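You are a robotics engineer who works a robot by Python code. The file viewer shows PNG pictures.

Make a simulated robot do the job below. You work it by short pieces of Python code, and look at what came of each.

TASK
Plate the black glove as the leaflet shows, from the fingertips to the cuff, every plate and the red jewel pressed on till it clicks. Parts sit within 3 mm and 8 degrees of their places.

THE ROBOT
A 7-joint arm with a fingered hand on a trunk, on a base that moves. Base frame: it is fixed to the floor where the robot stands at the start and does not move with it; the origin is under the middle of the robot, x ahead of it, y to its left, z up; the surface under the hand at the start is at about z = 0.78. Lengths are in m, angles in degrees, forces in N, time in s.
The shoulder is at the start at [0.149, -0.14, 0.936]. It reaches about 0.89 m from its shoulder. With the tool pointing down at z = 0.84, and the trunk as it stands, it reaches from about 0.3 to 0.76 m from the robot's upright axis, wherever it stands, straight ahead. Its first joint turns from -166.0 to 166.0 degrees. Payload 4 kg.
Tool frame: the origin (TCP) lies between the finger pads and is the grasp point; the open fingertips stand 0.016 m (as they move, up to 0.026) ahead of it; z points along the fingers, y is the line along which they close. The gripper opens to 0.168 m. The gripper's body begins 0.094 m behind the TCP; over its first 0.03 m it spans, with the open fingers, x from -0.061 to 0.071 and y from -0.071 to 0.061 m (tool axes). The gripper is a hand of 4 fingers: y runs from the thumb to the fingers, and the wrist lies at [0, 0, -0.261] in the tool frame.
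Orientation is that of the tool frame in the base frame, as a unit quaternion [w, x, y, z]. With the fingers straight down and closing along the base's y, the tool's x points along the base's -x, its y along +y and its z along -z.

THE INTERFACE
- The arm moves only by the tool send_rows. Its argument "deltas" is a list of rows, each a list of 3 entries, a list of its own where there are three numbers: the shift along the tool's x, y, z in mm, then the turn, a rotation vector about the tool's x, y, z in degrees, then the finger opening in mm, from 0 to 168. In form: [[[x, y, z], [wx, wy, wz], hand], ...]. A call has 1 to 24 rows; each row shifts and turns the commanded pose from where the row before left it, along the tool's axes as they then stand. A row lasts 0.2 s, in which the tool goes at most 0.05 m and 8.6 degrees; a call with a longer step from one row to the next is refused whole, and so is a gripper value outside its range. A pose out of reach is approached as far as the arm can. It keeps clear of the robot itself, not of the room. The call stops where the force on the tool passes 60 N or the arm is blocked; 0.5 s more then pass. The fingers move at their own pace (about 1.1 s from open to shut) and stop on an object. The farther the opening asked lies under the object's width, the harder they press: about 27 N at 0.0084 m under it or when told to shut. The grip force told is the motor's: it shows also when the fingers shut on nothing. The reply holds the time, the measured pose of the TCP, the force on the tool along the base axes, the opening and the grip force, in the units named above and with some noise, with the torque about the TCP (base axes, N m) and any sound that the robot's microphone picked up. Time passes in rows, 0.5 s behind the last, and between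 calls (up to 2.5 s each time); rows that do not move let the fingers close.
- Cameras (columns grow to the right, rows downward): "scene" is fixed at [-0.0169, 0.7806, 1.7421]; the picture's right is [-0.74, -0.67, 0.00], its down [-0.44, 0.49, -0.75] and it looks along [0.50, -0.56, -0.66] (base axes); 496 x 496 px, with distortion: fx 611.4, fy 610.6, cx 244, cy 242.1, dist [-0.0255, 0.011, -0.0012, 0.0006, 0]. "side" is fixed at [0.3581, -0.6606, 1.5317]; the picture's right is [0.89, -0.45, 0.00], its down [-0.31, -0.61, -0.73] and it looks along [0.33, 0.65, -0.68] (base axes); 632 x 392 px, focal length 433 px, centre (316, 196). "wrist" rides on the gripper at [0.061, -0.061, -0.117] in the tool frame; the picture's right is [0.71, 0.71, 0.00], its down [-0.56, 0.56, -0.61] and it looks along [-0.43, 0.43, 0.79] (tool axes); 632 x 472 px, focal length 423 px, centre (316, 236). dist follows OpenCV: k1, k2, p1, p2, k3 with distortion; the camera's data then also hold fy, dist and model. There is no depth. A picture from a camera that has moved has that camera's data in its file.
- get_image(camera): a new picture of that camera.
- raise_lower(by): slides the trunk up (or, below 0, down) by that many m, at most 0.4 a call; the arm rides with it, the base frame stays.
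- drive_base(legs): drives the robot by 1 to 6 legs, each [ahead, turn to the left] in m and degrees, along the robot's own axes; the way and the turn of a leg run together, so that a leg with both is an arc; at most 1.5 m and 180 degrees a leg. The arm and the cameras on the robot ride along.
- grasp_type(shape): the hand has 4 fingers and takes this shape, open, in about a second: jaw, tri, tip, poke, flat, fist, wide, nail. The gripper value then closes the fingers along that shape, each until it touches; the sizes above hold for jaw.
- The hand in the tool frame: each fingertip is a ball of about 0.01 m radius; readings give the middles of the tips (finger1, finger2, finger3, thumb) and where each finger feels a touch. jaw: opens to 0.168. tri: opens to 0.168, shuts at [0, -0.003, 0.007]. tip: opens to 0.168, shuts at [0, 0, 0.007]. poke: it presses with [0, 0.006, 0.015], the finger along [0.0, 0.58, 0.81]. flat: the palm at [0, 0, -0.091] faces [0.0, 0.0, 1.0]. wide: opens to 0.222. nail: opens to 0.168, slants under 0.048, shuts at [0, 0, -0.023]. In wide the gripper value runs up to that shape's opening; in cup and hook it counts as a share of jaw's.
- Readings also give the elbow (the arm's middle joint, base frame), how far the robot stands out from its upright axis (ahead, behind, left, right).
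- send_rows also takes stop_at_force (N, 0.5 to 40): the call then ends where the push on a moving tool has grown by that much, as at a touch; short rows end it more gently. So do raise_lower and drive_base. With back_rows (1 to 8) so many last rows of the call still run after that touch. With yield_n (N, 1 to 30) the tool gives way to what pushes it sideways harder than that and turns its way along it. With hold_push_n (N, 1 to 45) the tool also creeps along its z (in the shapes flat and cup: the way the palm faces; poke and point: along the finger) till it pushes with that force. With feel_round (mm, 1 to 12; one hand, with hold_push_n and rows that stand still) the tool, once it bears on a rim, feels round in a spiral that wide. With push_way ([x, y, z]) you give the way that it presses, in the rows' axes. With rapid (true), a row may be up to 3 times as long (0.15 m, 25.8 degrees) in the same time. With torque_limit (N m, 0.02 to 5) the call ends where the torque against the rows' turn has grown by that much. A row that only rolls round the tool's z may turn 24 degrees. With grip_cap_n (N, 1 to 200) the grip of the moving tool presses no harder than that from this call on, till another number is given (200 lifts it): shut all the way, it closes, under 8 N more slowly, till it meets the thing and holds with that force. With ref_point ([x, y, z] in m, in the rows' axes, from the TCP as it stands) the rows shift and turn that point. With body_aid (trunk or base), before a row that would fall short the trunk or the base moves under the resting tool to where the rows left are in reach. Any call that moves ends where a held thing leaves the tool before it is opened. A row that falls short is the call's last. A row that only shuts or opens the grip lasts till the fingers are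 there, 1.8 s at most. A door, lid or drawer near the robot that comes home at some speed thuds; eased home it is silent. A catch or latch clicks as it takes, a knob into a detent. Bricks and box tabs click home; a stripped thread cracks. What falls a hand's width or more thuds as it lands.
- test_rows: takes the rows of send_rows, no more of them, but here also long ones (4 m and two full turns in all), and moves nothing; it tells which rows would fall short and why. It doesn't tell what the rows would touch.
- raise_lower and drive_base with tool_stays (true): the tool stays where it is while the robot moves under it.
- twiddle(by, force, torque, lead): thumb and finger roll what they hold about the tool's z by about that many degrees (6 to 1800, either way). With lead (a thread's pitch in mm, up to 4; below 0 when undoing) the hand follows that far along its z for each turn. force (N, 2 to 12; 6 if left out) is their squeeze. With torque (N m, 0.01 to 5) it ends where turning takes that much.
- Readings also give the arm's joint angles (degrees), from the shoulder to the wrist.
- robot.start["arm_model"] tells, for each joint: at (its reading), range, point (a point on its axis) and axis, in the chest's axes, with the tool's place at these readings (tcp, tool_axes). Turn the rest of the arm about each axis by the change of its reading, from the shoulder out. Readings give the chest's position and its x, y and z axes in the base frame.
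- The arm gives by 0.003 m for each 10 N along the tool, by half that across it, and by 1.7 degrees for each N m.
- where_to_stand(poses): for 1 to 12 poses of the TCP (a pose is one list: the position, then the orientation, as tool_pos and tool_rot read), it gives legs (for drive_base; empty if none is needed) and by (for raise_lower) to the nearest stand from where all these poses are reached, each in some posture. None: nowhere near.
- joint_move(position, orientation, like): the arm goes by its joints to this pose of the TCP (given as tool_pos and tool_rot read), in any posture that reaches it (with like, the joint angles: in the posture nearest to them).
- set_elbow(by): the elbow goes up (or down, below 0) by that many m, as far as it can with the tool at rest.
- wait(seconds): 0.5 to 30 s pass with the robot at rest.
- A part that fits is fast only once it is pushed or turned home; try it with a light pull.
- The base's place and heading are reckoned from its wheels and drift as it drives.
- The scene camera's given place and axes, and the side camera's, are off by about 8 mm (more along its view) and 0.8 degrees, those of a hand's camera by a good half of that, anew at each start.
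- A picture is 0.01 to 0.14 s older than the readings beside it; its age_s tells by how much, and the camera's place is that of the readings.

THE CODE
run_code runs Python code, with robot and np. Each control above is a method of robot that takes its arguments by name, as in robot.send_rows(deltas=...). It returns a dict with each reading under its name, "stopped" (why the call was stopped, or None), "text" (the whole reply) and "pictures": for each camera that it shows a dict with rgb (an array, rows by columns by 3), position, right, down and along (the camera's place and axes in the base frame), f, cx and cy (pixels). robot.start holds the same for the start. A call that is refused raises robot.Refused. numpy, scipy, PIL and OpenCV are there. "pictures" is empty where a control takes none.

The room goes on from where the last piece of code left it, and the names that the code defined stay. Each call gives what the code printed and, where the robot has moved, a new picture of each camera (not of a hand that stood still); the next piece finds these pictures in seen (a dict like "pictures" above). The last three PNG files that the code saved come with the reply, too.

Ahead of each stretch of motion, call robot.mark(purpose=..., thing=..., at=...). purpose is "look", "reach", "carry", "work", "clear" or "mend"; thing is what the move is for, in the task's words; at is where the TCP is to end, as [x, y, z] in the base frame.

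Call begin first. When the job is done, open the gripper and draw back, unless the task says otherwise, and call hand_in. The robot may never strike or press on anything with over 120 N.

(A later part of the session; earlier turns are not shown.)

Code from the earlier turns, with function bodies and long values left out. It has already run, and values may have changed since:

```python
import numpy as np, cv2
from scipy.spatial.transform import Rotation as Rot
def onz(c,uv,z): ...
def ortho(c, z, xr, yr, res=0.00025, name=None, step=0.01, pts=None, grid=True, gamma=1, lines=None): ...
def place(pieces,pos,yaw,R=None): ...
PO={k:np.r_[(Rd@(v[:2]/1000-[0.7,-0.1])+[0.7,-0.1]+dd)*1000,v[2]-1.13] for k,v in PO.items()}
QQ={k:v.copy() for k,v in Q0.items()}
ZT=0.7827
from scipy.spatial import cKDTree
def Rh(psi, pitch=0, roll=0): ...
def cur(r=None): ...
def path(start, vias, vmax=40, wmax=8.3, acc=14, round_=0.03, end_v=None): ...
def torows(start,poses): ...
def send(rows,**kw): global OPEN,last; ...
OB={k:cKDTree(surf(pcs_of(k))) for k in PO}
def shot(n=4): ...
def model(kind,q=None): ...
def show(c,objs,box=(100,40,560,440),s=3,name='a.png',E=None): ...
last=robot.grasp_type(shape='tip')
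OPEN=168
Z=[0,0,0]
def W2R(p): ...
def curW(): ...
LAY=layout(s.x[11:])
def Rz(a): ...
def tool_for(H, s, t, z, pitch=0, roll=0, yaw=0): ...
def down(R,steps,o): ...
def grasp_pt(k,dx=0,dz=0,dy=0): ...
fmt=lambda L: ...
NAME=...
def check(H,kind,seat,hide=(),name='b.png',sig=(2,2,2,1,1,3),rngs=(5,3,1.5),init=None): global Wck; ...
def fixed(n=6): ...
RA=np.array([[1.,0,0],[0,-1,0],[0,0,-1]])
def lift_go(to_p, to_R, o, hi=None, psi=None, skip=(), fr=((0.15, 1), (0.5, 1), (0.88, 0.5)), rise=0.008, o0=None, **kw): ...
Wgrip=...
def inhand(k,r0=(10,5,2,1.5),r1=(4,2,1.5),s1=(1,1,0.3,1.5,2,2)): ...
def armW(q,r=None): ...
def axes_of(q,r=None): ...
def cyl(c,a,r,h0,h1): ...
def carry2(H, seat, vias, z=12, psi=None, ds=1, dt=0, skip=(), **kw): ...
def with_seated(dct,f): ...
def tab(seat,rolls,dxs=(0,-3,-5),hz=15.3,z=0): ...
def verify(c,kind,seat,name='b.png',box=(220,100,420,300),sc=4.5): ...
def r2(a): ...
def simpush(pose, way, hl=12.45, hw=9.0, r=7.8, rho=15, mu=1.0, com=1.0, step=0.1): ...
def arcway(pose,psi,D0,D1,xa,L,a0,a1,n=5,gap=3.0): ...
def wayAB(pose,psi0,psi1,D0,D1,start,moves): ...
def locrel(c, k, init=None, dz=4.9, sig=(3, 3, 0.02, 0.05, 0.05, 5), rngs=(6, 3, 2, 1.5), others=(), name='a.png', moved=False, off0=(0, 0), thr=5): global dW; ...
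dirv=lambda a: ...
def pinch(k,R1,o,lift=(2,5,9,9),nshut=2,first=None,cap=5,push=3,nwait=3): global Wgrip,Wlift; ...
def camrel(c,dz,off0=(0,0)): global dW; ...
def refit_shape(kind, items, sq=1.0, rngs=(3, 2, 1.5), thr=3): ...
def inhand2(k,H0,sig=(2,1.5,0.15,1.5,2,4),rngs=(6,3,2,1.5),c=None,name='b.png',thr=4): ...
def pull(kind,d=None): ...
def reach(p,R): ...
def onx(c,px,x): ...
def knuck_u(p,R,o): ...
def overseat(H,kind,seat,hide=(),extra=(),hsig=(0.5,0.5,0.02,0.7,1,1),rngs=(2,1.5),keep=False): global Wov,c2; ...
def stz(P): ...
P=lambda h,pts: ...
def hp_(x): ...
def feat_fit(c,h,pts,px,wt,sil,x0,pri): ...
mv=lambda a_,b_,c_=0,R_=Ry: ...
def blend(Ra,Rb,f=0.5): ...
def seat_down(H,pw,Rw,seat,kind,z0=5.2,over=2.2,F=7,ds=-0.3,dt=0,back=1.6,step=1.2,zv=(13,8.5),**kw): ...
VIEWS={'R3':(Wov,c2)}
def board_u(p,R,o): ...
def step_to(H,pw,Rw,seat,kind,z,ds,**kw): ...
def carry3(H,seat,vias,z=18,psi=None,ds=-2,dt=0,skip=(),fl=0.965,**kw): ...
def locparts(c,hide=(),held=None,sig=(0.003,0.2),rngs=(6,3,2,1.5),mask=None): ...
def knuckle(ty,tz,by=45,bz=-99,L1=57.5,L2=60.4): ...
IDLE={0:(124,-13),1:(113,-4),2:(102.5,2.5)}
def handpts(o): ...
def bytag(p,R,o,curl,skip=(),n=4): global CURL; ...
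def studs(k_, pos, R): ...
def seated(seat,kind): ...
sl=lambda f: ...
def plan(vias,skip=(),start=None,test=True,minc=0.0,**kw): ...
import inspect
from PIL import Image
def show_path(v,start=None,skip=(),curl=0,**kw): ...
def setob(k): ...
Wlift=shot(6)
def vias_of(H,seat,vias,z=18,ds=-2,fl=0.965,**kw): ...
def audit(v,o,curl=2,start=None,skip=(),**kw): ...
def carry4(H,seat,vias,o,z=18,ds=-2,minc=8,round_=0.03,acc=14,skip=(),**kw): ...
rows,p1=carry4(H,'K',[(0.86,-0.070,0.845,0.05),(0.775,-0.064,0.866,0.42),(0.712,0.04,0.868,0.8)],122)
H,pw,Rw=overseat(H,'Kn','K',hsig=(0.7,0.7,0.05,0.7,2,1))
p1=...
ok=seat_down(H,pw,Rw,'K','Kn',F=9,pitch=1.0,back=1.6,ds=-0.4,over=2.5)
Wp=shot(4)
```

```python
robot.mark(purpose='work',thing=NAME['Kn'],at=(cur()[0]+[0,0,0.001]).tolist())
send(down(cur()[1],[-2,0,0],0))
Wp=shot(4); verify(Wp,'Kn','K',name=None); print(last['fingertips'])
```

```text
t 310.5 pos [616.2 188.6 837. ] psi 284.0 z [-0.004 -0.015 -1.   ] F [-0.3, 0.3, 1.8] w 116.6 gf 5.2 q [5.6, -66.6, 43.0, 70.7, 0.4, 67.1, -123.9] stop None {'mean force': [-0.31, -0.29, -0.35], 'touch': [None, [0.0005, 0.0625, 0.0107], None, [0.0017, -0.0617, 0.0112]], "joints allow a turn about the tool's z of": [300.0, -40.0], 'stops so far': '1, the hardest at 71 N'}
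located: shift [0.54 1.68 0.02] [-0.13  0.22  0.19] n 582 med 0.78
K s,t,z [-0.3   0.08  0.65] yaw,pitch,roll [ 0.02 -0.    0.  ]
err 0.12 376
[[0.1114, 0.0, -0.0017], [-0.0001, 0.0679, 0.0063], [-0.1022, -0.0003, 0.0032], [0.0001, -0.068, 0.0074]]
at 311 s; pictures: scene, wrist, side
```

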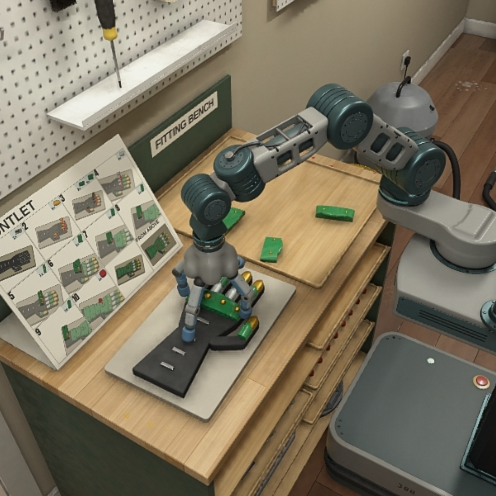

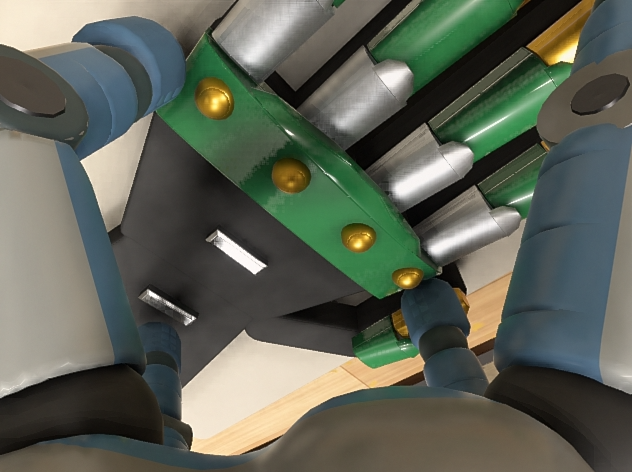

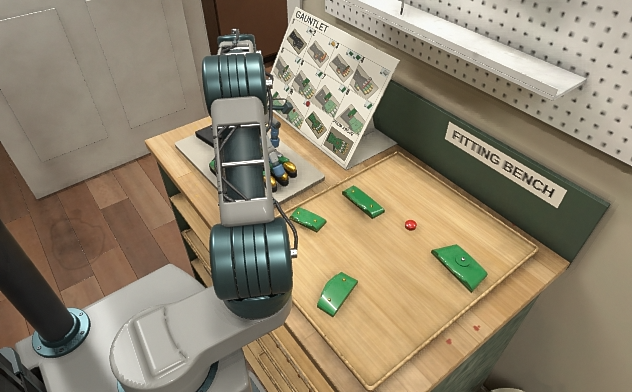

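```python
seated('K','Kn'); IDLE[1]=(113,-4)
setob('Bk'); print(PO['Bk'],QQ['Bk'])
for dpsi in (-2,0,2):
  for pit in (0,1):
    R1=Rh(183+dpsi,pit,0); g=grasp_pt('Bk',2,0)
    print(dpsi,pit,fmt(bytag(g,R1,120,0,n=4)),fmt(bytag(g,R1,103,2,skip=('Bk',),n=3)))
print(fmt(bytag(grasp_pt('Bk',2,18),Rh(183),120,0,n=4)))
print('seat')
for dx in (0,2,4,6):
  for pit in (-1,0,1,2):
    Hb=(np.array([-dx/1000,0,0.015]),RA@Rot.from_euler('y',pit,degrees=True).as_matrix())
    p1,R1=tool_for(Hb,-45,0,0)
    print(dx,pit,fmt(bytag(p1,R1,103,2,n=4)))
```

```text
[ 879.4356 -313.7993 -177.0091] [ 57.4782  90.6052 120.2978   8.3747   7.      13.1771  21.       7.      85.      14.       2.0497]
-2 0 [(6.0, 'Bk', 'tip-'), (18.9, 'tray', 'idle+'), (45.7, 'rimb', 'idle-'), (50.1, 'Jw', 'tip+')] [(2.9, 'tray', 'idle+'), (45.7, 'rimb', 'idle-'), (56.0, 'Jw', 'fing+')]
-2 1 [(6.0, 'Bk', 'tip-'), (16.7, 'tray', 'idle-'), (44.5, 'rimb', 'idle-'), (50.1, 'Jw', 'tip+')] [(1.1, 'tray', 'idle-'), (44.5, 'rimb', 'idle-'), (56.1, 'Jw', 'fing+')]
0 0 [(6.7, 'Bk', 'tip+'), (18.9, 'tray', 'idle+'), (45.2, 'rimb', 'idle-'), (49.4, 'Jw', 'tip+')] [(2.9, 'tray', 'idle+'), (45.2, 'rimb', 'idle-'), (55.5, 'Jw', 'fing+')]
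0 1 [(6.6, 'Bk', 'tip+'), (16.7, 'tray', 'idle-'), (44.0, 'rimb', 'idle-'), (49.5, 'Jw', 'tip+')] [(1.1, 'tray', 'idle-'), (44.0, 'rimb', 'idle-'), (55.5, 'Jw', 'fing+')]
2 0 [(6.0, 'Bk', 'tip+'), (18.9, 'tray', 'idle+'), (44.8, 'rimb', 'idle-'), (49.0, 'Jw', 'tip+')] [(2.9, 'tray', 'idle+'), (44.8, 'rimb', 'idle-'), (55.1, 'Jw', 'fing+')]
2 1 [(6.0, 'Bk', 'tip+'), (16.7, 'tray', 'idle-'), (43.6, 'rimb', 'idle-'), (49.0, 'Jw', 'tip+')] [(1.1, 'tray', 'idle-'), (43.6, 'rimb', 'idle-'), (55.1, 'Jw', 'fing+')]
[(15.3, 'Bk', 'tip+'), (36.9, 'tray', 'idle+'), (54.0, 'Jw', 'tip+'), (55.7, 'rimb', 'idle-')]
seat
0 -1 [(-1.7, 'onM2', 'idle+'), (-1.7, 'onR2', 'idle+'), (2.7, 'glove', 'idle+'), (3.4, 'onR3', 'idle+')]
0 0 [(-1.1, 'onM2', 'idle+'), (-1.1, 'onR2', 'idle+'), (2.9, 'glove', 'idle-'), (3.5, 'onR3', 'idle+')]
0 1 [(-0.4, 'onM2', 'idle+'), (-0.4, 'onR2', 'idle+'), (1.1, 'glove', 'idle-'), (3.5, 'onM3', 'idle+')]
0 2 [(-0.7, 'glove', 'idle-'), (0.6, 'onM2', 'idle+'), (0.6, 'onR2', 'idle+'), (3.2, 'ribs', 'idle-')]
2 -1 [(-1.8, 'onM2', 'idle+'), (-1.8, 'onR2', 'idle+'), (2.7, 'glove', 'idle+'), (3.8, 'onR3', 'idle+')]
2 0 [(-1.2, 'onM2', 'idle+'), (-1.2, 'onR2', 'idle+'), (2.9, 'glove', 'idle-'), (3.2, 'ribs', 'idle-')]
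2 1 [(-0.5, 'onM2', 'idle+'), (-0.5, 'onR2', 'idle+'), (1.1, 'glove', 'idle-'), (2.2, 'ribs', 'idle-')]
2 2 [(-0.6, 'glove', 'idle-'), (0.4, 'onM2', 'idle+'), (0.4, 'onR2', 'idle+'), (1.4, 'ribs', 'idle-')]
4 -1 [(-1.9, 'onM2', 'idle+'), (-1.9, 'onR2', 'idle+'), (2.4, 'glove', 'tip+'), (3.0, 'ribs', 'idle-')]
4 0 [(-1.3, 'onM2', 'idle+'), (-1.3, 'onR2', 'idle+'), (1.8, 'ribs', 'idle-'), (2.5, 'glove', 'tip+')]
4 1 [(-0.6, 'onM2', 'idle+'), (-0.6, 'onR2', 'idle+'), (0.7, 'ribs', 'idle-'), (1.2, 'glove', 'idle-')]
4 2 [(-0.6, 'glove', 'idle-'), (-0.3, 'ribs', 'idle-'), (0.3, 'onM2', 'idle+'), (0.3, 'onR2', 'idle+')]
6 -1 [(-1.9, 'onM2', 'idle+'), (-1.9, 'onR2', 'idle+'), (1.8, 'ribs', 'idle-'), (2.0, 'glove', 'tip+')]
6 0 [(-1.4, 'onM2', 'idle+'), (-1.4, 'onR2', 'idle+'), (0.6, 'ribs', 'idle-'), (2.1, 'glove', 'tip+')]
6 1 [(-0.7, 'onM2', 'idle+'), (-0.7, 'onR2', 'idle+'), (-0.6, 'ribs', 'idle-'), (1.2, 'glove', 'idle-')]
6 2 [(-1.8, 'ribs', 'idle-'), (-0.5, 'glove', 'idle-'), (0.2, 'onM2', 'idle+'), (0.2, 'onR2', 'idle+')]
at 311 s; pictures: none, as the robot has not moved
```

```python
p0,R0=curW(); to=grasp_pt('Bk',2.5,18); R1=Rh(183,1.2,0); print(p0,to)
v=[(p0+[0,0,0.022],R0,124),(np.array([0.635,0.15,0.872]),Rh(280),122),(np.array([0.72,-0.06,0.868]),Rh(243),120),(np.array([0.84,-0.27,0.842]),Rh(192,1),120),(to+[-0.004,0.005,0.008],R1,120),(to,R1,120)]
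poses,m=audit(v,0,curl=0,start=(p0,R0,124),acc=14,round_=0.025,wmax=8.5)
```

```text
[0.6157 0.1886 0.832 ] [ 0.8769 -0.3139  0.8164]
[616. 189. 842.] 284.0 [(6.2, 'onT1', 'tip+'), (6.5, 'onK', 'tip-'), (13.5, 'onI3', 'tip+')]
[621. 178. 859.] 282.9 [(18.6, 'onK', 'tip+'), (22.5, 'onI3', 'tip+'), (23.9, 'onT1', 'tip+')]
[636. 146. 870.] 279.4 [(24.9, 'onI3', 'tip+'), (32.1, 'onI2', 'tip+'), (32.8, 'onP3', 'tip-')]
[651. 110. 871.] 273.0 [(25.2, 'onI2', 'tip+'), (30.8, 'onI3', 'tip+'), (32.5, 'onI1', 'tip+')]
[666.  74. 871.] 266.6 [(30.9, 'onI1', 'tip+'), (33.7, 'onI2', 'tip+'), (34.2, 'onM1', 'tip+')]
[680.  38. 870.] 260.3 [(36.5, 'onM1', 'tip+'), (43.2, 'onI1', 'tip+'), (45.2, 'glove', 'tip+')]
[695.   2. 869.] 253.9 [(53.1, 'onM1', 'tip+'), (54.7, 'cC', 'tip-'), (57.6, 'onP2', 'idle-')]
[710. -34. 868.] 247.5 [(50.6, 'cC', 'tip-'), (57.6, 'cA', 'tip+'), (65.0, 'rim', 'tip+')]
[726. -70. 867.] 240.6 [(51.4, 'cC', 'tip-'), (53.9, 'cA', 'tip+'), (72.3, 'rim', 'tip+')]
[ 745. -104.  863.] 232.4 [(52.9, 'cA', 'tip+'), (62.9, 'cC', 'tip-'), (70.6, 'Jw', 'tip-')]
[ 764. -137.  858.] 224.3 [(58.2, 'Jw', 'tip-'), (58.7, 'cA', 'tip+'), (70.4, 'cB', 'idle+')]
[ 783. -171.  854.] 216.1 [(56.7, 'Bk', 'tip-'), (58.2, 'cC', 'tip+'), (65.2, 'Jw', 'tip-')]
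[ 803. -205.  850.] 207.9 [(36.9, 'Bk', 'tip-'), (52.5, 'cC', 'tip+'), (69.1, 'tray', 'idle-')]
[ 822. -238.  846.] 199.7 [(27.1, 'Bk', 'tip-'), (55.3, 'Jw', 'tip+'), (64.6, 'tray', 'idle-')]
[ 842. -271.  840.] 191.6 [(22.1, 'Bk', 'tip-'), (40.3, 'Jw', 'tip+'), (58.4, 'tray', 'idle-')]
[ 862. -296.  830.] 185.9 [(17.9, 'Bk', 'tip-'), (42.5, 'Jw', 'tip+'), (48.1, 'tray', 'idle-')]
[ 874. -311.  822.] 183.0 [(16.9, 'Bk', 'tip-'), (39.6, 'tray', 'idle-'), (52.1, 'Jw', 'tip+')]
[ 877. -314.  816.] 183.0 [(15.1, 'Bk', 'tip+'), (34.3, 'tray', 'idle-'), (53.9, 'Jw', 'tip+')]
at 311 s; pictures: none, as the robot has not moved
```

```python
rows=[[Z,Z,124]]+plan(v,start=(p0,R0,124),acc=14,round_=0.025,wmax=8.5,minc=3)
print(min(bytag(p_,R_,o_,0,skip=tuple(k for k in OB if k!='leaflet'),n=2)[0] for p_,R_,o_ in poses), [b for b in [min([x for x in bytag(p_,R_,o_,0,n=40) if x[1]=='leaflet']) for p_,R_,o_ in poses]])
robot.mark(purpose='reach',thing=NAME['Bk'],at=W2R(to).tolist())
send(rows)
Wn=shot(6)
q,pw,Rw=locrel(Wn,'Bk',dz=4.2,off0=(0,0),name=None)
cc=camrel(Wn,4.2,(0,0))
show(cc,[place(model('Bk'),np.r_[q[:2]/1000,ZT],0,Rz(q[2]))],(100,0,520,340),3,'a.png')
```

```text
18 rows, clearance (np.float64(6.2), 'onT1', 'tip', 0)
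every row is in reach
(34.3, 'tray', 'idle-') [(123.4, 'leaflet', 'tip-'), (128.6, 'leaflet', 'tip-'), (126.5, 'leaflet', 'tip-'), (117.7, 'leaflet', 'tip-'), (111.4, 'leaflet', 'tip-'), (110.4, 'leaflet', 'tip-'), (120.8, 'leaflet', 'idle-'), (102.8, 'leaflet', 'idle-'), (85.5, 'leaflet', 'idle-'), (89.1, 'leaflet', 'idle-'), (120.4, 'leaflet', 'idle-'), (165.8, 'leaflet', 'idle-'), (217.1, 'leaflet', 'idle-'), (240.3, 'leaflet', 'tip+'), (262.2, 'leaflet', 'fing+'), (281.9, 'leaflet', 'fing+'), (294.6, 'leaflet', 'fing+'), (297.5, 'leaflet', 'fing+')]
t 315.3 pos [ 876.8 -313.8  821.4] psi 183.1 z [-0.02  -0.003 -1.   ] F [0.9, -0.4, -0.7] w 120.6 gf 0.1 q [46.5, -44.4, 40.6, 78.7, -0.1, 61.7, -85.7] stop None {"joints allow a turn about the tool's z of": [270.0, -90.0], 'stops so far': '1, the hardest at 71 N'}
Bk [ 877.2 -310.4 -177. ] diff [-2.2  3.4  0. ] err 0.39 466
tool [ 876.7 -313.2  815.6] 183.0 [-0.019  0.    -1.   ]
at 315 s; pictures: scene, wrist, side, a.png
```

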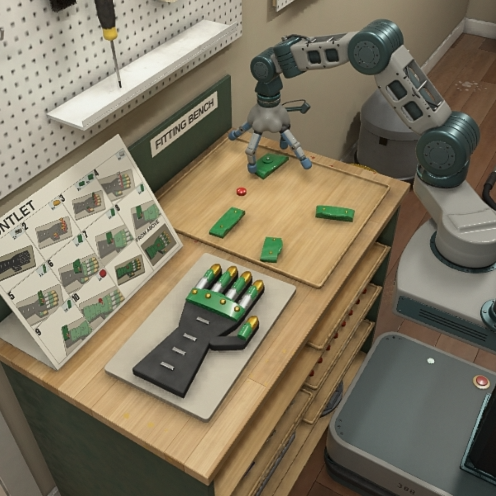

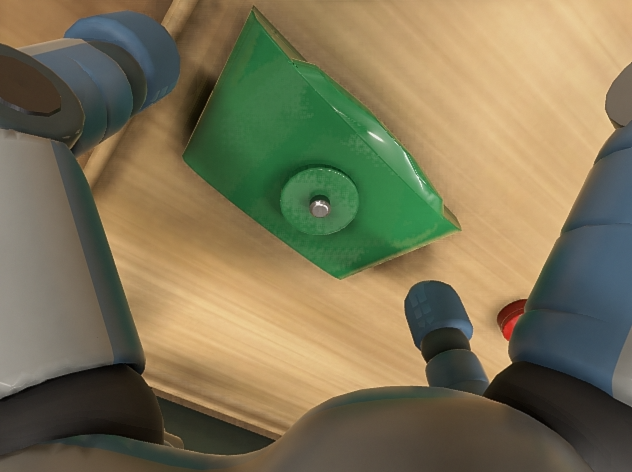

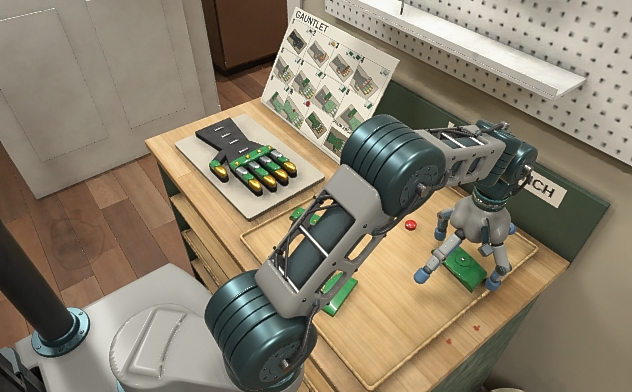

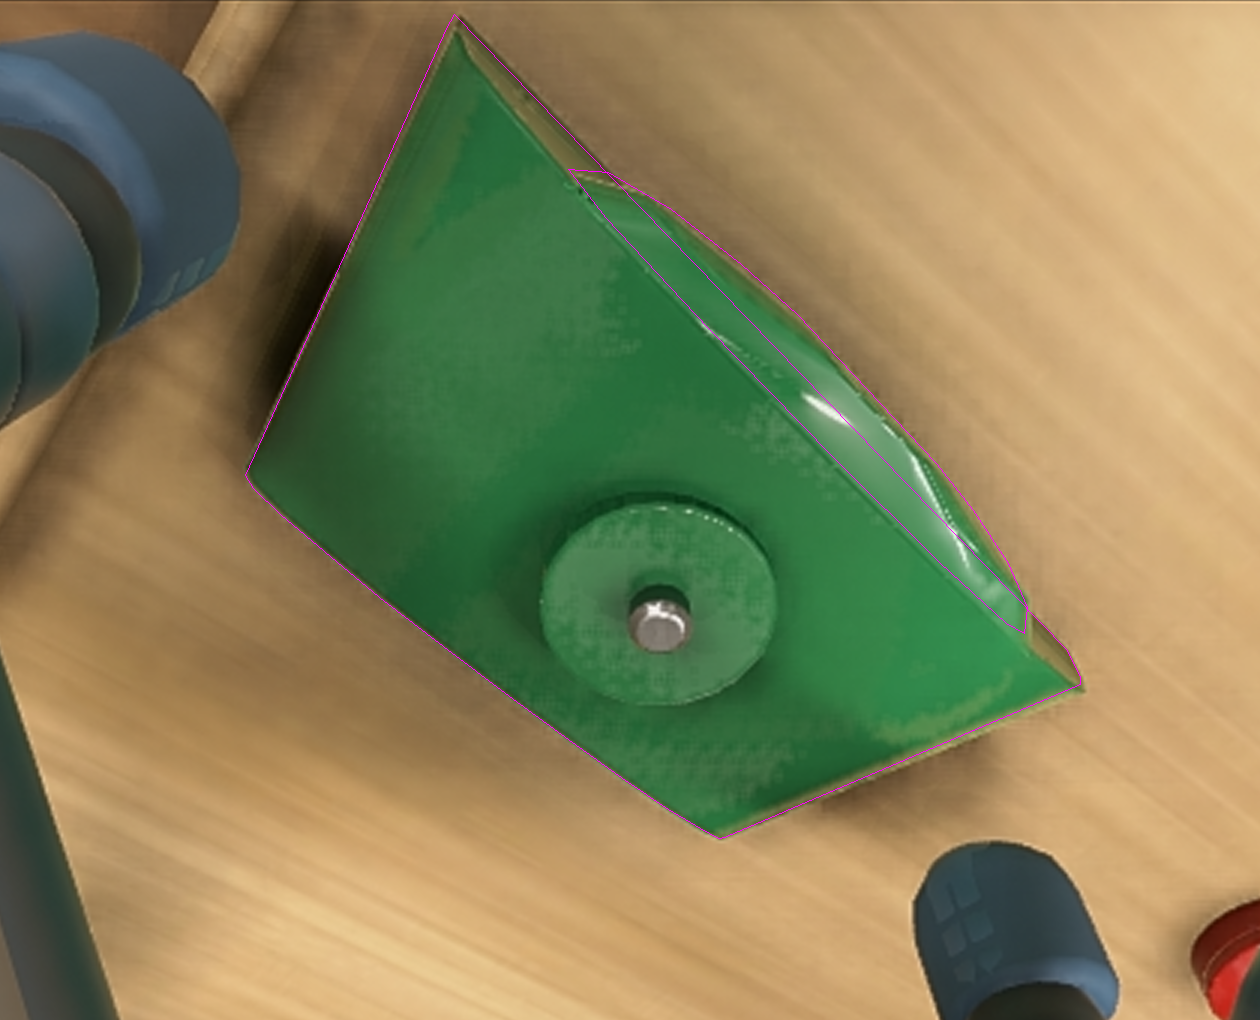

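```python
PO['Bk']=q; setob('Bk')
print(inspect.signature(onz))
for px in [(178,5),(170,22),(100,165),(88,190)]:
    for z in (ZT,ZT+0.006):
        P=onz(cc,px,z); d=(P-np.r_[q[:2]/1000,ZT])*1000; a=np.radians(q[2]); print(px,z,(P*1000).round(1),'part frame',round(d[0]*np.cos(a)+d[1]*np.sin(a),1),round(-d[0]*np.sin(a)+d[1]*np.cos(a),1))
items=[(cc,np.r_[q[:2]/1000,ZT],Rz(q[2]),[2,2,0.8,0.2,0.2,1])]
for k in ('Bk1','Bk2','Bk3'):
    pic,dz,off=VIEWS[k]; c_=camrel(pic,dz,off); qq,_,_=locrel(pic,'Bk',init=[879.4,-313.8,-177],dz=dz,off0=off,name=None); items.append((c_,np.r_[qq[:2]/1000,ZT],Rz(qq[2]),[2,2,0.8,0.2,0.2,1]))
qn=refit_shape('Bk',items,sq=1.0); print(QQ['Bk'])
show(cc,[],(40,0,260,220),5,'b.png')
```

```text
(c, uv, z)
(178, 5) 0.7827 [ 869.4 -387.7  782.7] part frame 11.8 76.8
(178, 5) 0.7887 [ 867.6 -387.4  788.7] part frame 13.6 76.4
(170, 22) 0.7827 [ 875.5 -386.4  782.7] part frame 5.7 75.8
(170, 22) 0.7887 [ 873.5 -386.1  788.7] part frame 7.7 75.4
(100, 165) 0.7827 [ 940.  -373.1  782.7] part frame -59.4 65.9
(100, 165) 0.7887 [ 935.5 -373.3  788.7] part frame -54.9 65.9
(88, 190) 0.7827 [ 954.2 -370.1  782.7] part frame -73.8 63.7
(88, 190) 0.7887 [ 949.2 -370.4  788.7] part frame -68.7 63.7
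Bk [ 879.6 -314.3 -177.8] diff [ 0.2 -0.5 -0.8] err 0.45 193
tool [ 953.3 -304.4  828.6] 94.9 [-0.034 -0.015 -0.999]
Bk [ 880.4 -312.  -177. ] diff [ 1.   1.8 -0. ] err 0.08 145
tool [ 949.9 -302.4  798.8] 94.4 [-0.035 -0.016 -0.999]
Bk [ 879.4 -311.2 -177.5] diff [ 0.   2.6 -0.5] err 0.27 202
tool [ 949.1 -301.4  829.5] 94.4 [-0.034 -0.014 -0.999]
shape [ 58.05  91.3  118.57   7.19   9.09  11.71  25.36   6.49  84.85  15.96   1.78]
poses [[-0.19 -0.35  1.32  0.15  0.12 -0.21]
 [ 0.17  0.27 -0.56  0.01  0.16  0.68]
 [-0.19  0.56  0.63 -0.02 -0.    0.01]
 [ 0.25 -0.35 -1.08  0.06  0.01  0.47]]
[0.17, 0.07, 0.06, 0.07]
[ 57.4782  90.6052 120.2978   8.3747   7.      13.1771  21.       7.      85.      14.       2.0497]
at 315 s; pictures: b.png
```

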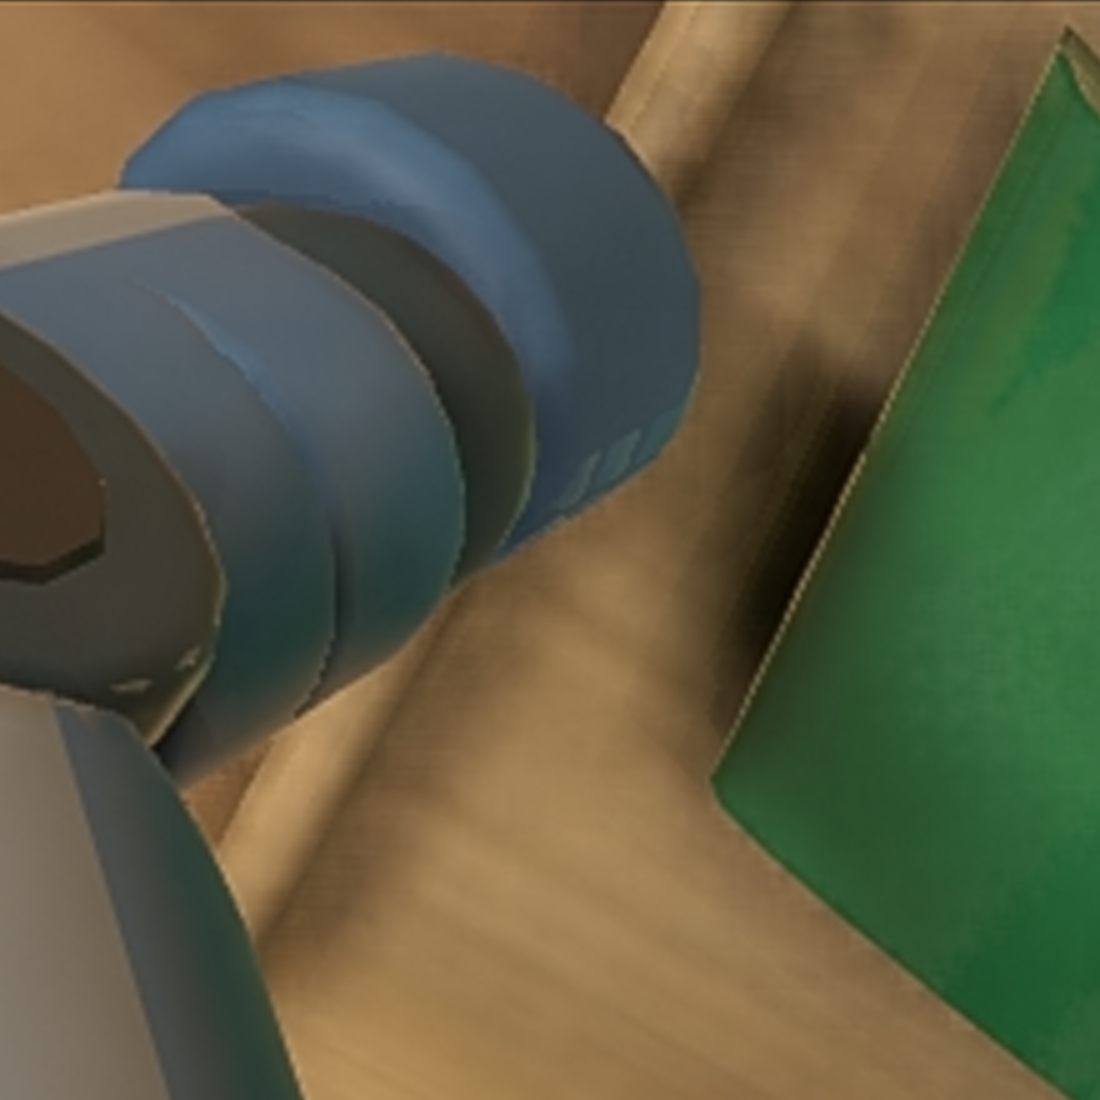

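```python
def pf(P,q=q):
    d=(P-np.r_[q[:2]/1000,ZT])*1000; a=np.radians(q[2]); return np.array([d[0]*np.cos(a)+d[1]*np.sin(a),-d[0]*np.sin(a)+d[1]*np.cos(a),d[2]])
for nm in ('rim','rimb','rimn'): 
    D_=OB[nm].data; print(nm,D_.min(0),D_.max(0),len(D_))
for px in [(199,0),(177,39),(130,124),(93,189),(173,0),(162,23),(95,150),(84,170)]:
    print(px,[pf(onz(cc,px,ZT+z)).round(1) for z in (0,0.004,0.008)])
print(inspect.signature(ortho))
ims=[np.clip(VIEWS[k][0]['rgb'],0,255).astype(np.uint8) for k in ('Bk1','Bk2','Bk3')]
Image.fromarray(np.hstack(ims[:2])).save('a.png')
s_,d_=fixed(4)
show(d_,[],(420,220,560,330),8,'b.png')
```

```text
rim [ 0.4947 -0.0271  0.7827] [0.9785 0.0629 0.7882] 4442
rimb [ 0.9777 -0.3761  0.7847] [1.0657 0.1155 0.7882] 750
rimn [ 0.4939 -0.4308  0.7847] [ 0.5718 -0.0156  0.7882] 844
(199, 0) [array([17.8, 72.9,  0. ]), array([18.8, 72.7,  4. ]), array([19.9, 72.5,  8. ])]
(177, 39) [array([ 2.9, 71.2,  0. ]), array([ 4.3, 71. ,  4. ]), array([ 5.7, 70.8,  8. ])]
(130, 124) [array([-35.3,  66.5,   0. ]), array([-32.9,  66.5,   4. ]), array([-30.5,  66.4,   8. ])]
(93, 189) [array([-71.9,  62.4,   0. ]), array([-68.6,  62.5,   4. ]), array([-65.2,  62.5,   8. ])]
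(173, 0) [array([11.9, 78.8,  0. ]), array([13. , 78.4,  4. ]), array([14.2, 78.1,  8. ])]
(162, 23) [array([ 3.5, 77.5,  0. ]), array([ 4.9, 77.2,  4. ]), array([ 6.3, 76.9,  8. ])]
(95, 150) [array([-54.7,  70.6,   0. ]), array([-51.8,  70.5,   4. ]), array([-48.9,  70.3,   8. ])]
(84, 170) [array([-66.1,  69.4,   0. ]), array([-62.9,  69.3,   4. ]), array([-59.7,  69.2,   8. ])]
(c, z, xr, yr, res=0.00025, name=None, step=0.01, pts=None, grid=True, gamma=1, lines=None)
at 315 s; pictures: a.png, b.png
```

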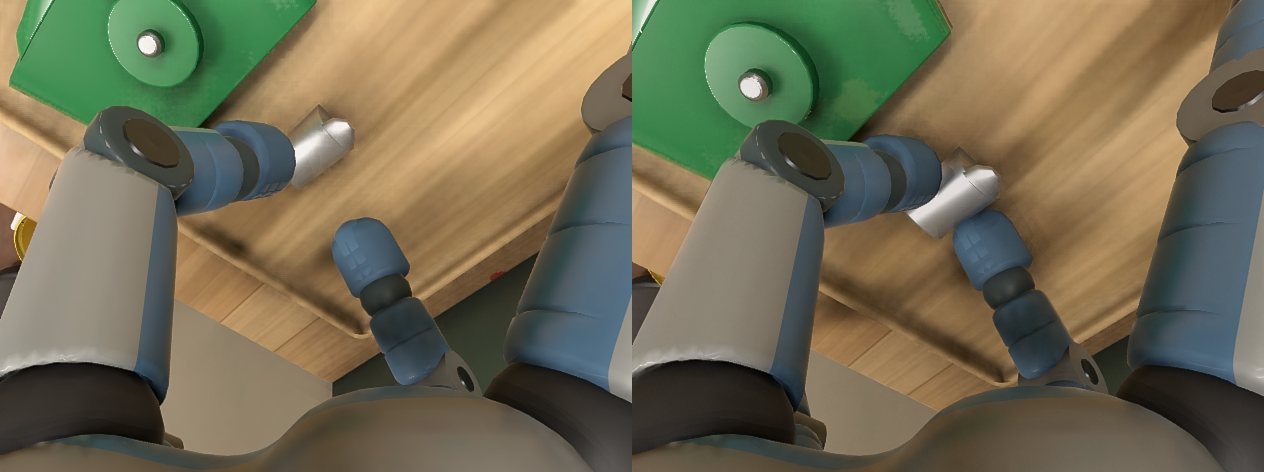

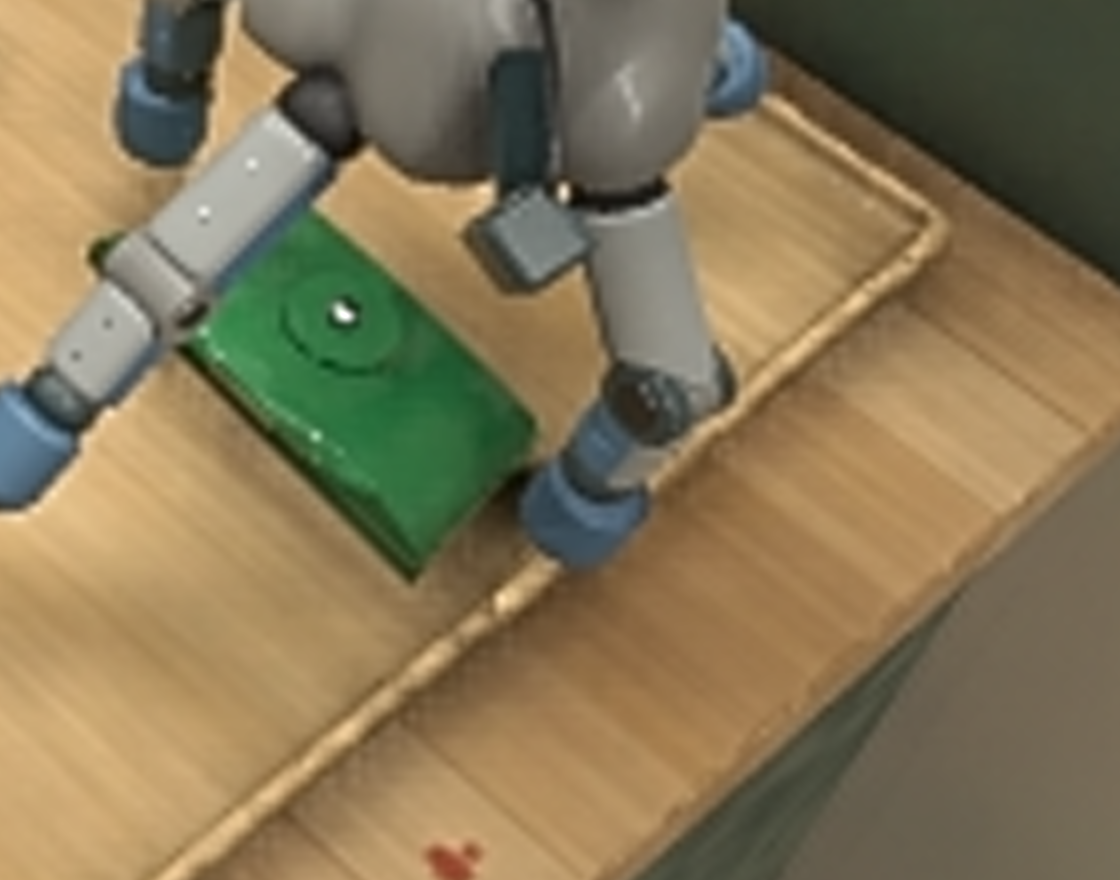

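```python
QQ['Bk']=qn
q,pw,Rw=locrel(Wn,'Bk',dz=5.0,off0=(0,0),name=None); PO['Bk']=q; setob('Bk'); cc=camrel(Wn,5.0,(0,0))
A_=[(onz(cc,a,ZT+0.0022)+onz(cc,b,ZT+0.0022))/2 for a,b in (((199,0),(173,0)),((177,39),(157,33)),((110,160),(92,156)))]
print([pf(a,q).round(1) for a in A_])
u_=(A_[0]-A_[2]); u_/=np.linalg.norm(u_); n_=np.cross([0,0,1],u_)
OB['rimr']=cKDTree(np.array([A_[1]+u_*l+0.0033*(np.cos(a)*n_+np.sin(a)*np.array([0,0,1])) for l in np.arange(-0.12,0.38,0.001) for a in np.linspace(0,np.pi,9)]))
R1=Rh(q[2]%360,1.2,0)
for dy in (-1,-1.5,-2,-2.5):
    print(dy,fmt(bytag(grasp_pt('Bk',0.7,0,dy),R1,109,0,n=3)),fmt(bytag(grasp_pt('Bk',0.7,4.5,dy),R1,109,0,n=3)))
```

```text
Bk [ 877.2 -310.6 -177.2] diff [ 0.  -0.2 -0.2] err 0.28 519
tool [ 876.7 -313.2  814.8] 183.0 [-0.019  0.    -1.   ]
[array([15.5, 75.4,  2.2]), array([ 2.2, 73.7,  2.2]), array([-54.2,  66.8,   2.2])]
-1 [(-0.5, 'rimr', 'tip-'), (1.1, 'Bk', 'tip-'), (16.3, 'tray', 'idle-')] [(2.5, 'Bk', 'tip-'), (2.6, 'rimr', 'tip-'), (20.8, 'tray', 'idle-')]
-1.5 [(-0.1, 'rimr', 'tip-'), (0.7, 'Bk', 'tip-'), (16.3, 'tray', 'idle-')] [(2.1, 'Bk', 'tip-'), (2.9, 'rimr', 'tip-'), (20.8, 'tray', 'idle-')]
-2 [(0.2, 'Bk', 'tip-'), (0.3, 'rimr', 'tip-'), (16.3, 'tray', 'idle-')] [(1.6, 'Bk', 'tip-'), (3.2, 'rimr', 'tip-'), (20.8, 'tray', 'idle-')]
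-2.5 [(-0.3, 'Bk', 'tip-'), (0.7, 'rimr', 'tip-'), (16.3, 'tray', 'idle-')] [(1.2, 'Bk', 'tip-'), (3.6, 'rimr', 'tip-'), (20.8, 'tray', 'idle-')]
at 315 s; pictures: none, as the robot has not moved
```

```python
g=grasp_pt('Bk',0.7,4.5,-1.8)
rows=plan([(np.r_[g[:2],g[2]+0.007],R1,109),(g,R1,109)],start=(pw,Rw,120),skip=('Bk',),acc=6,round_=0.004,test=False)
robot.mark(purpose='reach',thing=NAME['Bk'],at=W2R(g).tolist())
send(rows); print(last['fingertips'])
Wn2=shot(6)
q2,pw,Rw=locrel(Wn2,'Bk',dz=5.0,off0=(0,0),name=None)
cc2=camrel(Wn2,5.0,(0,0))
show(cc2,[place(model('Bk'),np.r_[q2[:2]/1000,ZT],0,Rz(q2[2]))],(40,0,520,360),2.7,'a.png')
for i in (1,3): print(pf(pw+Rw@np.array(last['fingertips'][i]),q2).round(1))
```

```text
3 rows, clearance (np.float64(3.1), 'rimr', 'tip', 2)
t 316.3 pos [ 878.4 -309.5  808.9] psi 183.2 z [-0.02  -0.003 -1.   ] F [0.1, -0.1, -0.9] w 108.7 gf 0.0 q [46.3, -44.6, 41.8, 79.2, 0.0, 60.0, -85.3] stop None {"joints allow a turn about the tool's z of": [270.0, -90.0], 'stops so far': '1, the hardest at 71 N'}
[[0.1234, -0.0002, -0.0128], [-0.0001, 0.0634, 0.0067], [-0.1251, 0.0005, -0.0129], [-0.0004, -0.064, 0.0069]]
Bk [ 876.6 -312.2 -177.1] diff [-0.6 -1.6  0. ] err 0.19 508
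tool [ 876.6 -310.4  803. ] 183.1 [-0.018 -0.002 -1.   ]
[  0.2 -65.1  13.6]
[-0.7 62.3 13.5]
at 316 s; pictures: scene, wrist, side, a.png
```

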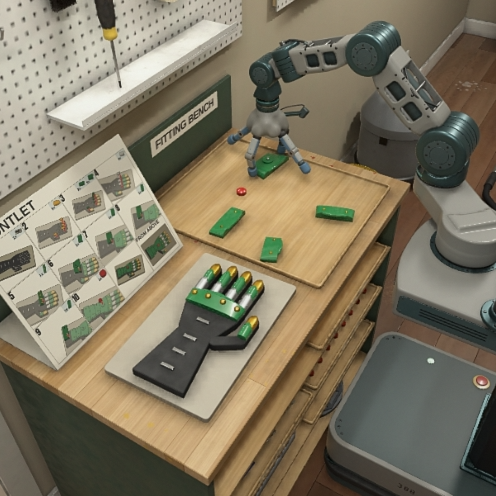

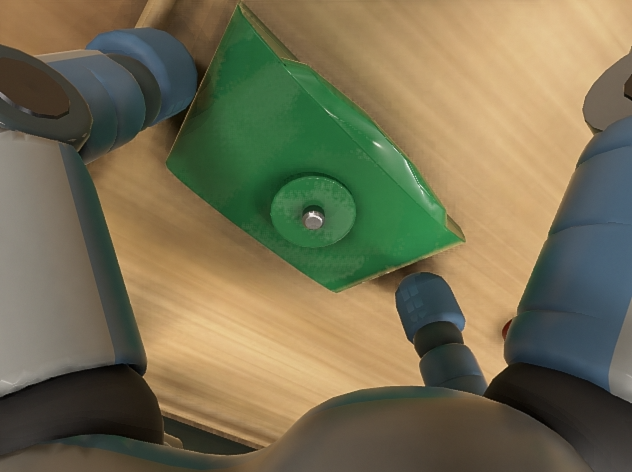

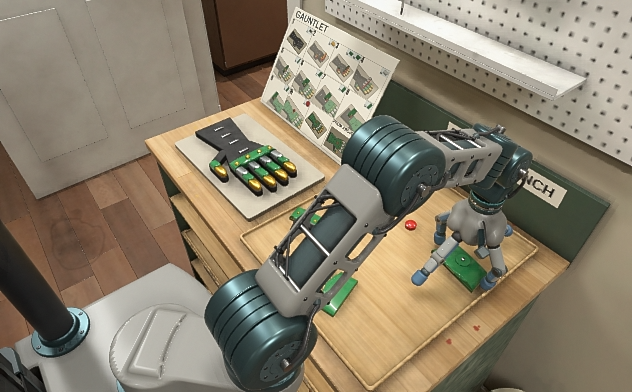

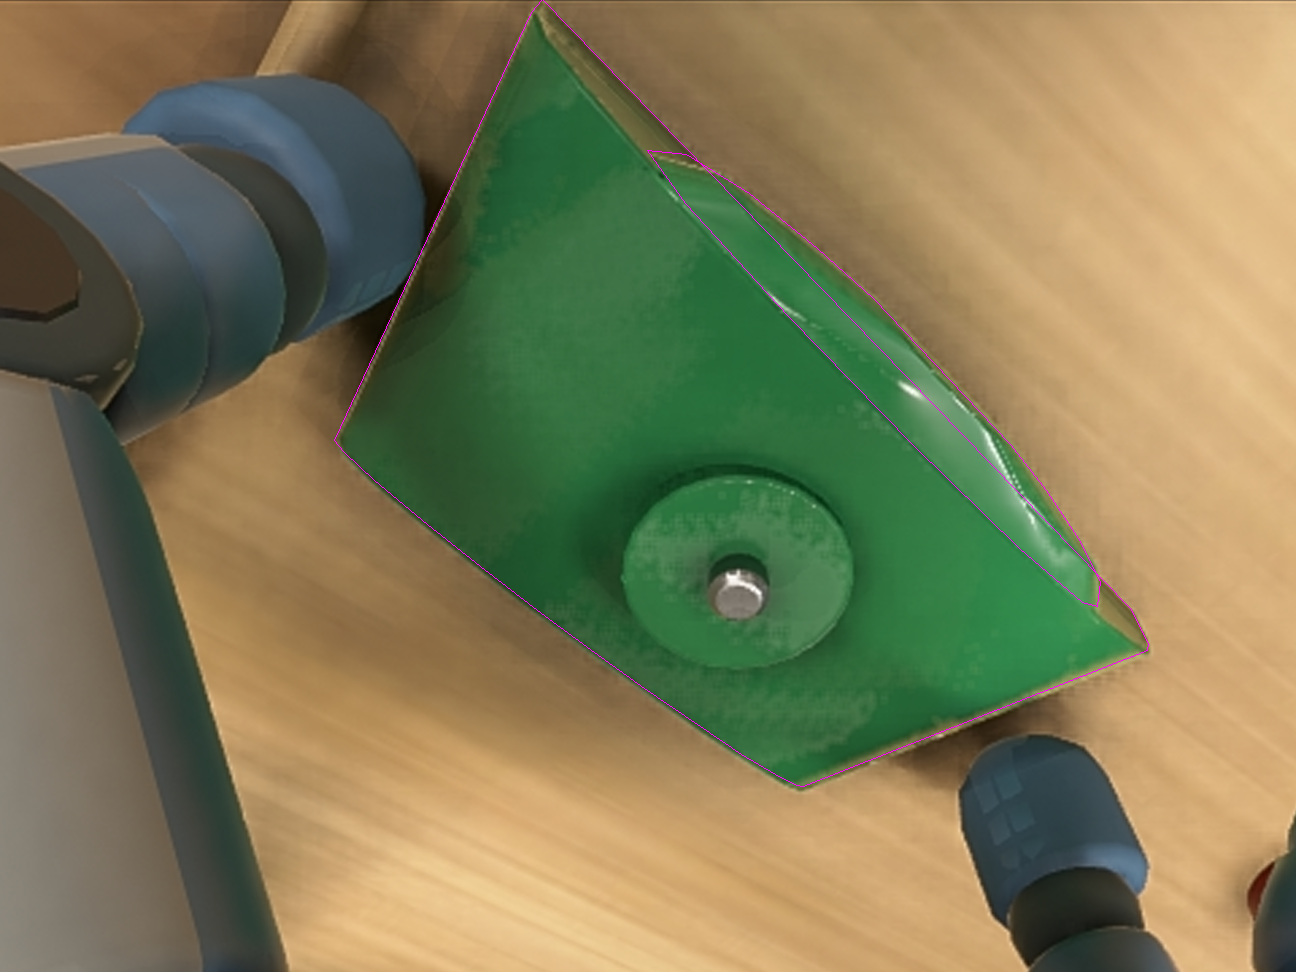

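```python
PO['Bk']=q2
pinch('Bk',R1,109,first=[1.0,-0.2,1.5],nwait=4,lift=(2,5,9,9))
Image.fromarray(np.hstack([np.clip(Wgrip['rgb'],0,255),np.clip(Wlift['rgb'],0,255)]).astype(np.uint8)).save('a.png')
Rp=RA@Rot.from_euler('y',1.2,degrees=True).as_matrix()
for c in (Wgrip,Wlift): H=inhand2('Bk',(np.array([-0.0005,0,0.015]),Rp),sig=(2,2,1,3,3,2),rngs=(6,3,2,1.5),name=None,c=c)
```

```text
t 318.7 pos [ 877.1 -310.2  803.4] psi 183.2 z [-0.016 -0.    -1.   ] F [0.6, 0.1, 2.5] w 101.1 gf 5.3 q [46.4, -44.8, 42.2, 79.8, -0.1, 59.0, -85.2] stop None {'mean force': [-0.1, 0.34, 1.55], 'touch': [None, [-0.0009, 0.0561, 0.0109], None, [0.0011, -0.0539, 0.0102]], "joints allow a turn about the tool's z of": [270.0, -90.0], 'stops so far': '1, the hardest at 71 N'}
[[0.1062, 0.0003, 0.0012], [0.0005, 0.0589, 0.0079], [-0.1066, 0.0005, 0.0006], [0.0001, -0.0597, 0.0073]]
t 320.1 pos [ 876.9 -310.6  820.5] psi 183.2 z [-0.016 -0.002 -1.   ] F [-0.3, 0.8, 0.7] w 68.2 gf 5.3 q [46.0, -44.3, 40.3, 79.4, -0.1, 61.3, -85.3] stop stopped in row 4: the held thing left the tool; the commanded pose is now the measured one {"joints allow a turn about the tool's z of": [270.0, -90.0], 'stops so far': '1, the hardest at 71 N', 'stopped in row 4': 'the held thing left the tool; the commanded pose is now the measured one'}
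[[0.1021, -0.0001, 0.003], [0.0, 0.0401, 0.0062], [-0.1019, 0.0005, 0.0022], [-0.0004, -0.0425, 0.0059]]
in hand [-0.81  0.05 14.12] [179.74   1.04  -0.18] [-0.26  1.04 -0.18] err 0.2 501
in hand [ 0.6   0.34 15.23] [-179.96    2.64    0.6 ] [0.04 2.64 0.6 ] err 0.42 142
at 320 s; pictures: scene, wrist, side, a.png
```

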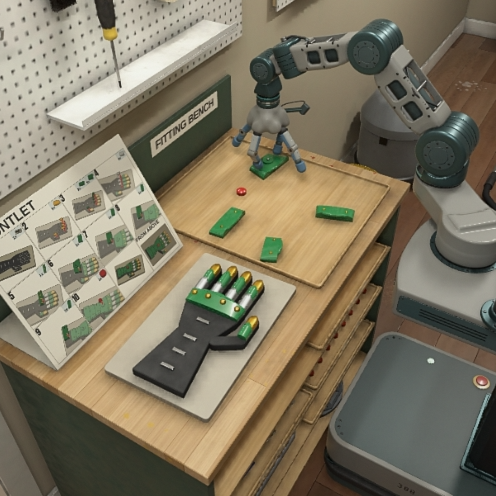

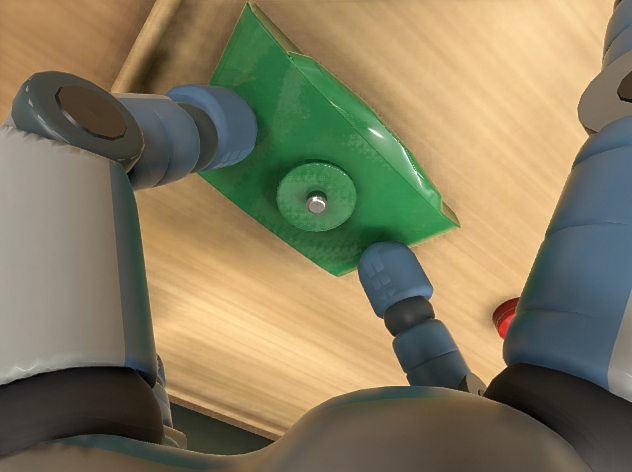

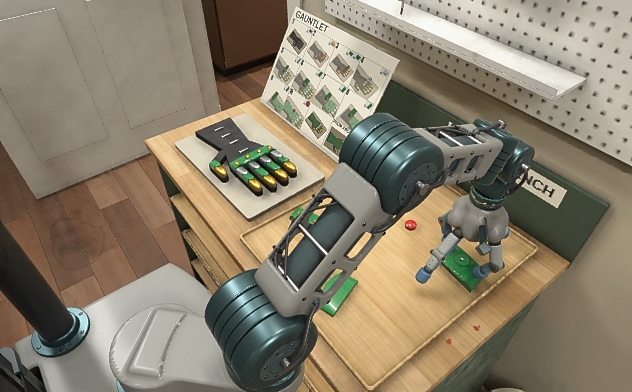

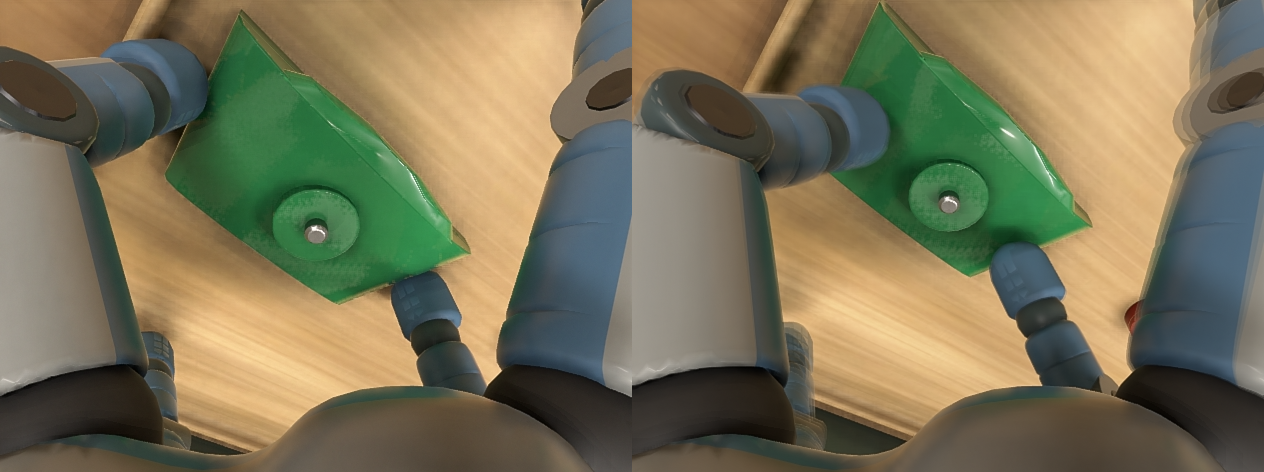

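```python
Wn3=shot(6)
q3,pw,Rw=locrel(Wn3,'Bk',dz=5.0,off0=(0,0),name=None)
cc3=camrel(Wn3,5.0,(0,0))
print(pf(pw,q3).round(1), [pf(pw+Rw@np.array(t),q3).round(1) for t in last['fingertips']])
m_=model('Bk'); print(type(m_),len(m_)); 
for p_ in m_: 
    a=np.asarray(p_); print(a.shape,(a.min(0)*1000).round(1),(a.max(0)*1000).round(1))
print((np.asarray(m_[1])*1000).round(1)[:60])
print(LAY)
show(cc3,[],(220,0,480,260),5,'a.png')
s_,d_=fixed(8)
show(s_,[],(240,130,310,200),14,'b.png')
```

```text
Bk [ 874.3 -310.6 -177.1] diff [-2.3  1.6  0. ] err 0.25 407
tool [ 874.5 -310.6  815.2] 183.1 [-0.017 -0.003 -1.   ]
[-0.3  0.  32.5] [array([101.9,   0.5,  31.3]), array([  0. , -40.1,  26.2]), array([-102.1,   -0.9,   28.6]), array([-0.7, 42.5, 26.7])]
<class 'list'> 2
(30, 3) [-29.  -59.3   0. ] [29.  59.3 25.4]
(45, 3) [ 29.  -42.4  16. ] [35.5 42.4 25.4]
[[ 29.   42.4  16. ]
 [ 29.   36.7  20.7]
 [ 29.   21.2  24.1]
 [ 29.    0.   25.4]
 [ 29.  -21.2  24.1]
 [ 29.  -36.7  20.7]
 [ 29.  -42.4  16. ]
 [ 29.  -42.4  16. ]
 [ 29.   42.4  16. ]
 [ 31.6  39.2  16. ]
 [ 31.6  34.   20.5]
 [ 31.6  19.6  23.8]
 [ 31.6   0.   25. ]
 [ 31.6 -19.6  23.8]
 [ 31.6 -34.   20.5]
 [ 31.6 -39.2  16. ]
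 [ 31.6 -39.2  16. ]
 [ 31.6  39.2  16. ]
 [ 33.6  31.7  16. ]
 [ 33.6  27.4  20.1]
 [ 33.6  15.8  23.1]
 [ 33.6   0.   24.2]
 [ 33.6 -15.8  23.1]
 [ 33.6 -27.4  20.1]
 [ 33.6 -31.7  16. ]
 [ 33.6 -31.7  16. ]
 [ 33.6  31.7  16. ]
 [ 34.9  22.   16. ]
 [ 34.9  19.1  19.5]
 [ 34.9  11.   22.1]
 [ 34.9   0.   23.1]
 [ 34.9 -11.   22.1]
 [ 34.9 -19.1  19.5]
 [ 34.9 -22.   16. ]
 [ 34.9 -22.   16. ]
 [ 34.9  22.   16. ]
 [ 35.5  13.2  16. ]
 [ 35.5  11.5  19. ]
 [ 35.5   6.6  21.3]
 [ 35.5   0.   22.1]
 [ 35.5  -6.6  21.3]
 [ 35.5 -11.5  19. ]
 [ 35.5 -13.2  16. ]
 [ 35.5 -13.2  16. ]
 [ 35.5  13.2  16. ]]
{'P3': (np.float64(31.26605292450344), np.float64(52.70985219841313)), 'P2': (np.float64(59.82432756052546), np.float64(52.70985219841313)), 'P1': (np.float64(90.42633310564592), np.float64(52.70985219841313)), 'R3': (np.float64(31.26605292450344), np.float64(17.569950732804376)), 'R2': (np.float64(65.28658054797114), np.float64(17.569950732804376)), 'R1': (np.float64(101.6), np.float64(17.569950732804376)), 'M3': (np.float64(31.26605292450344), np.float64(-17.569950732804376)), 'M2': (np.float64(65.28658054797114), np.float64(-17.569950732804376)), 'M1': (np.float64(101.6), np.float64(-17.569950732804376)), 'I3': (np.float64(31.26605292450344), np.float64(-52.70985219841313)), 'I2': (np.float64(59.82432756052546), np.float64(-52.70985219841313)), 'I1': (np.float64(90.42633310564592), np.float64(-52.70985219841313)), 'T1': (-5.0, -90.1), 'T2': (-35.6, -90.1), 'K': (0, 0), 'B': (-45, 0), 'C1': (-93.8, 0), 'C2': (-132.9, 0), 'C3': (-172.1, 0)}
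at 321 s; pictures: a.png, b.png
```

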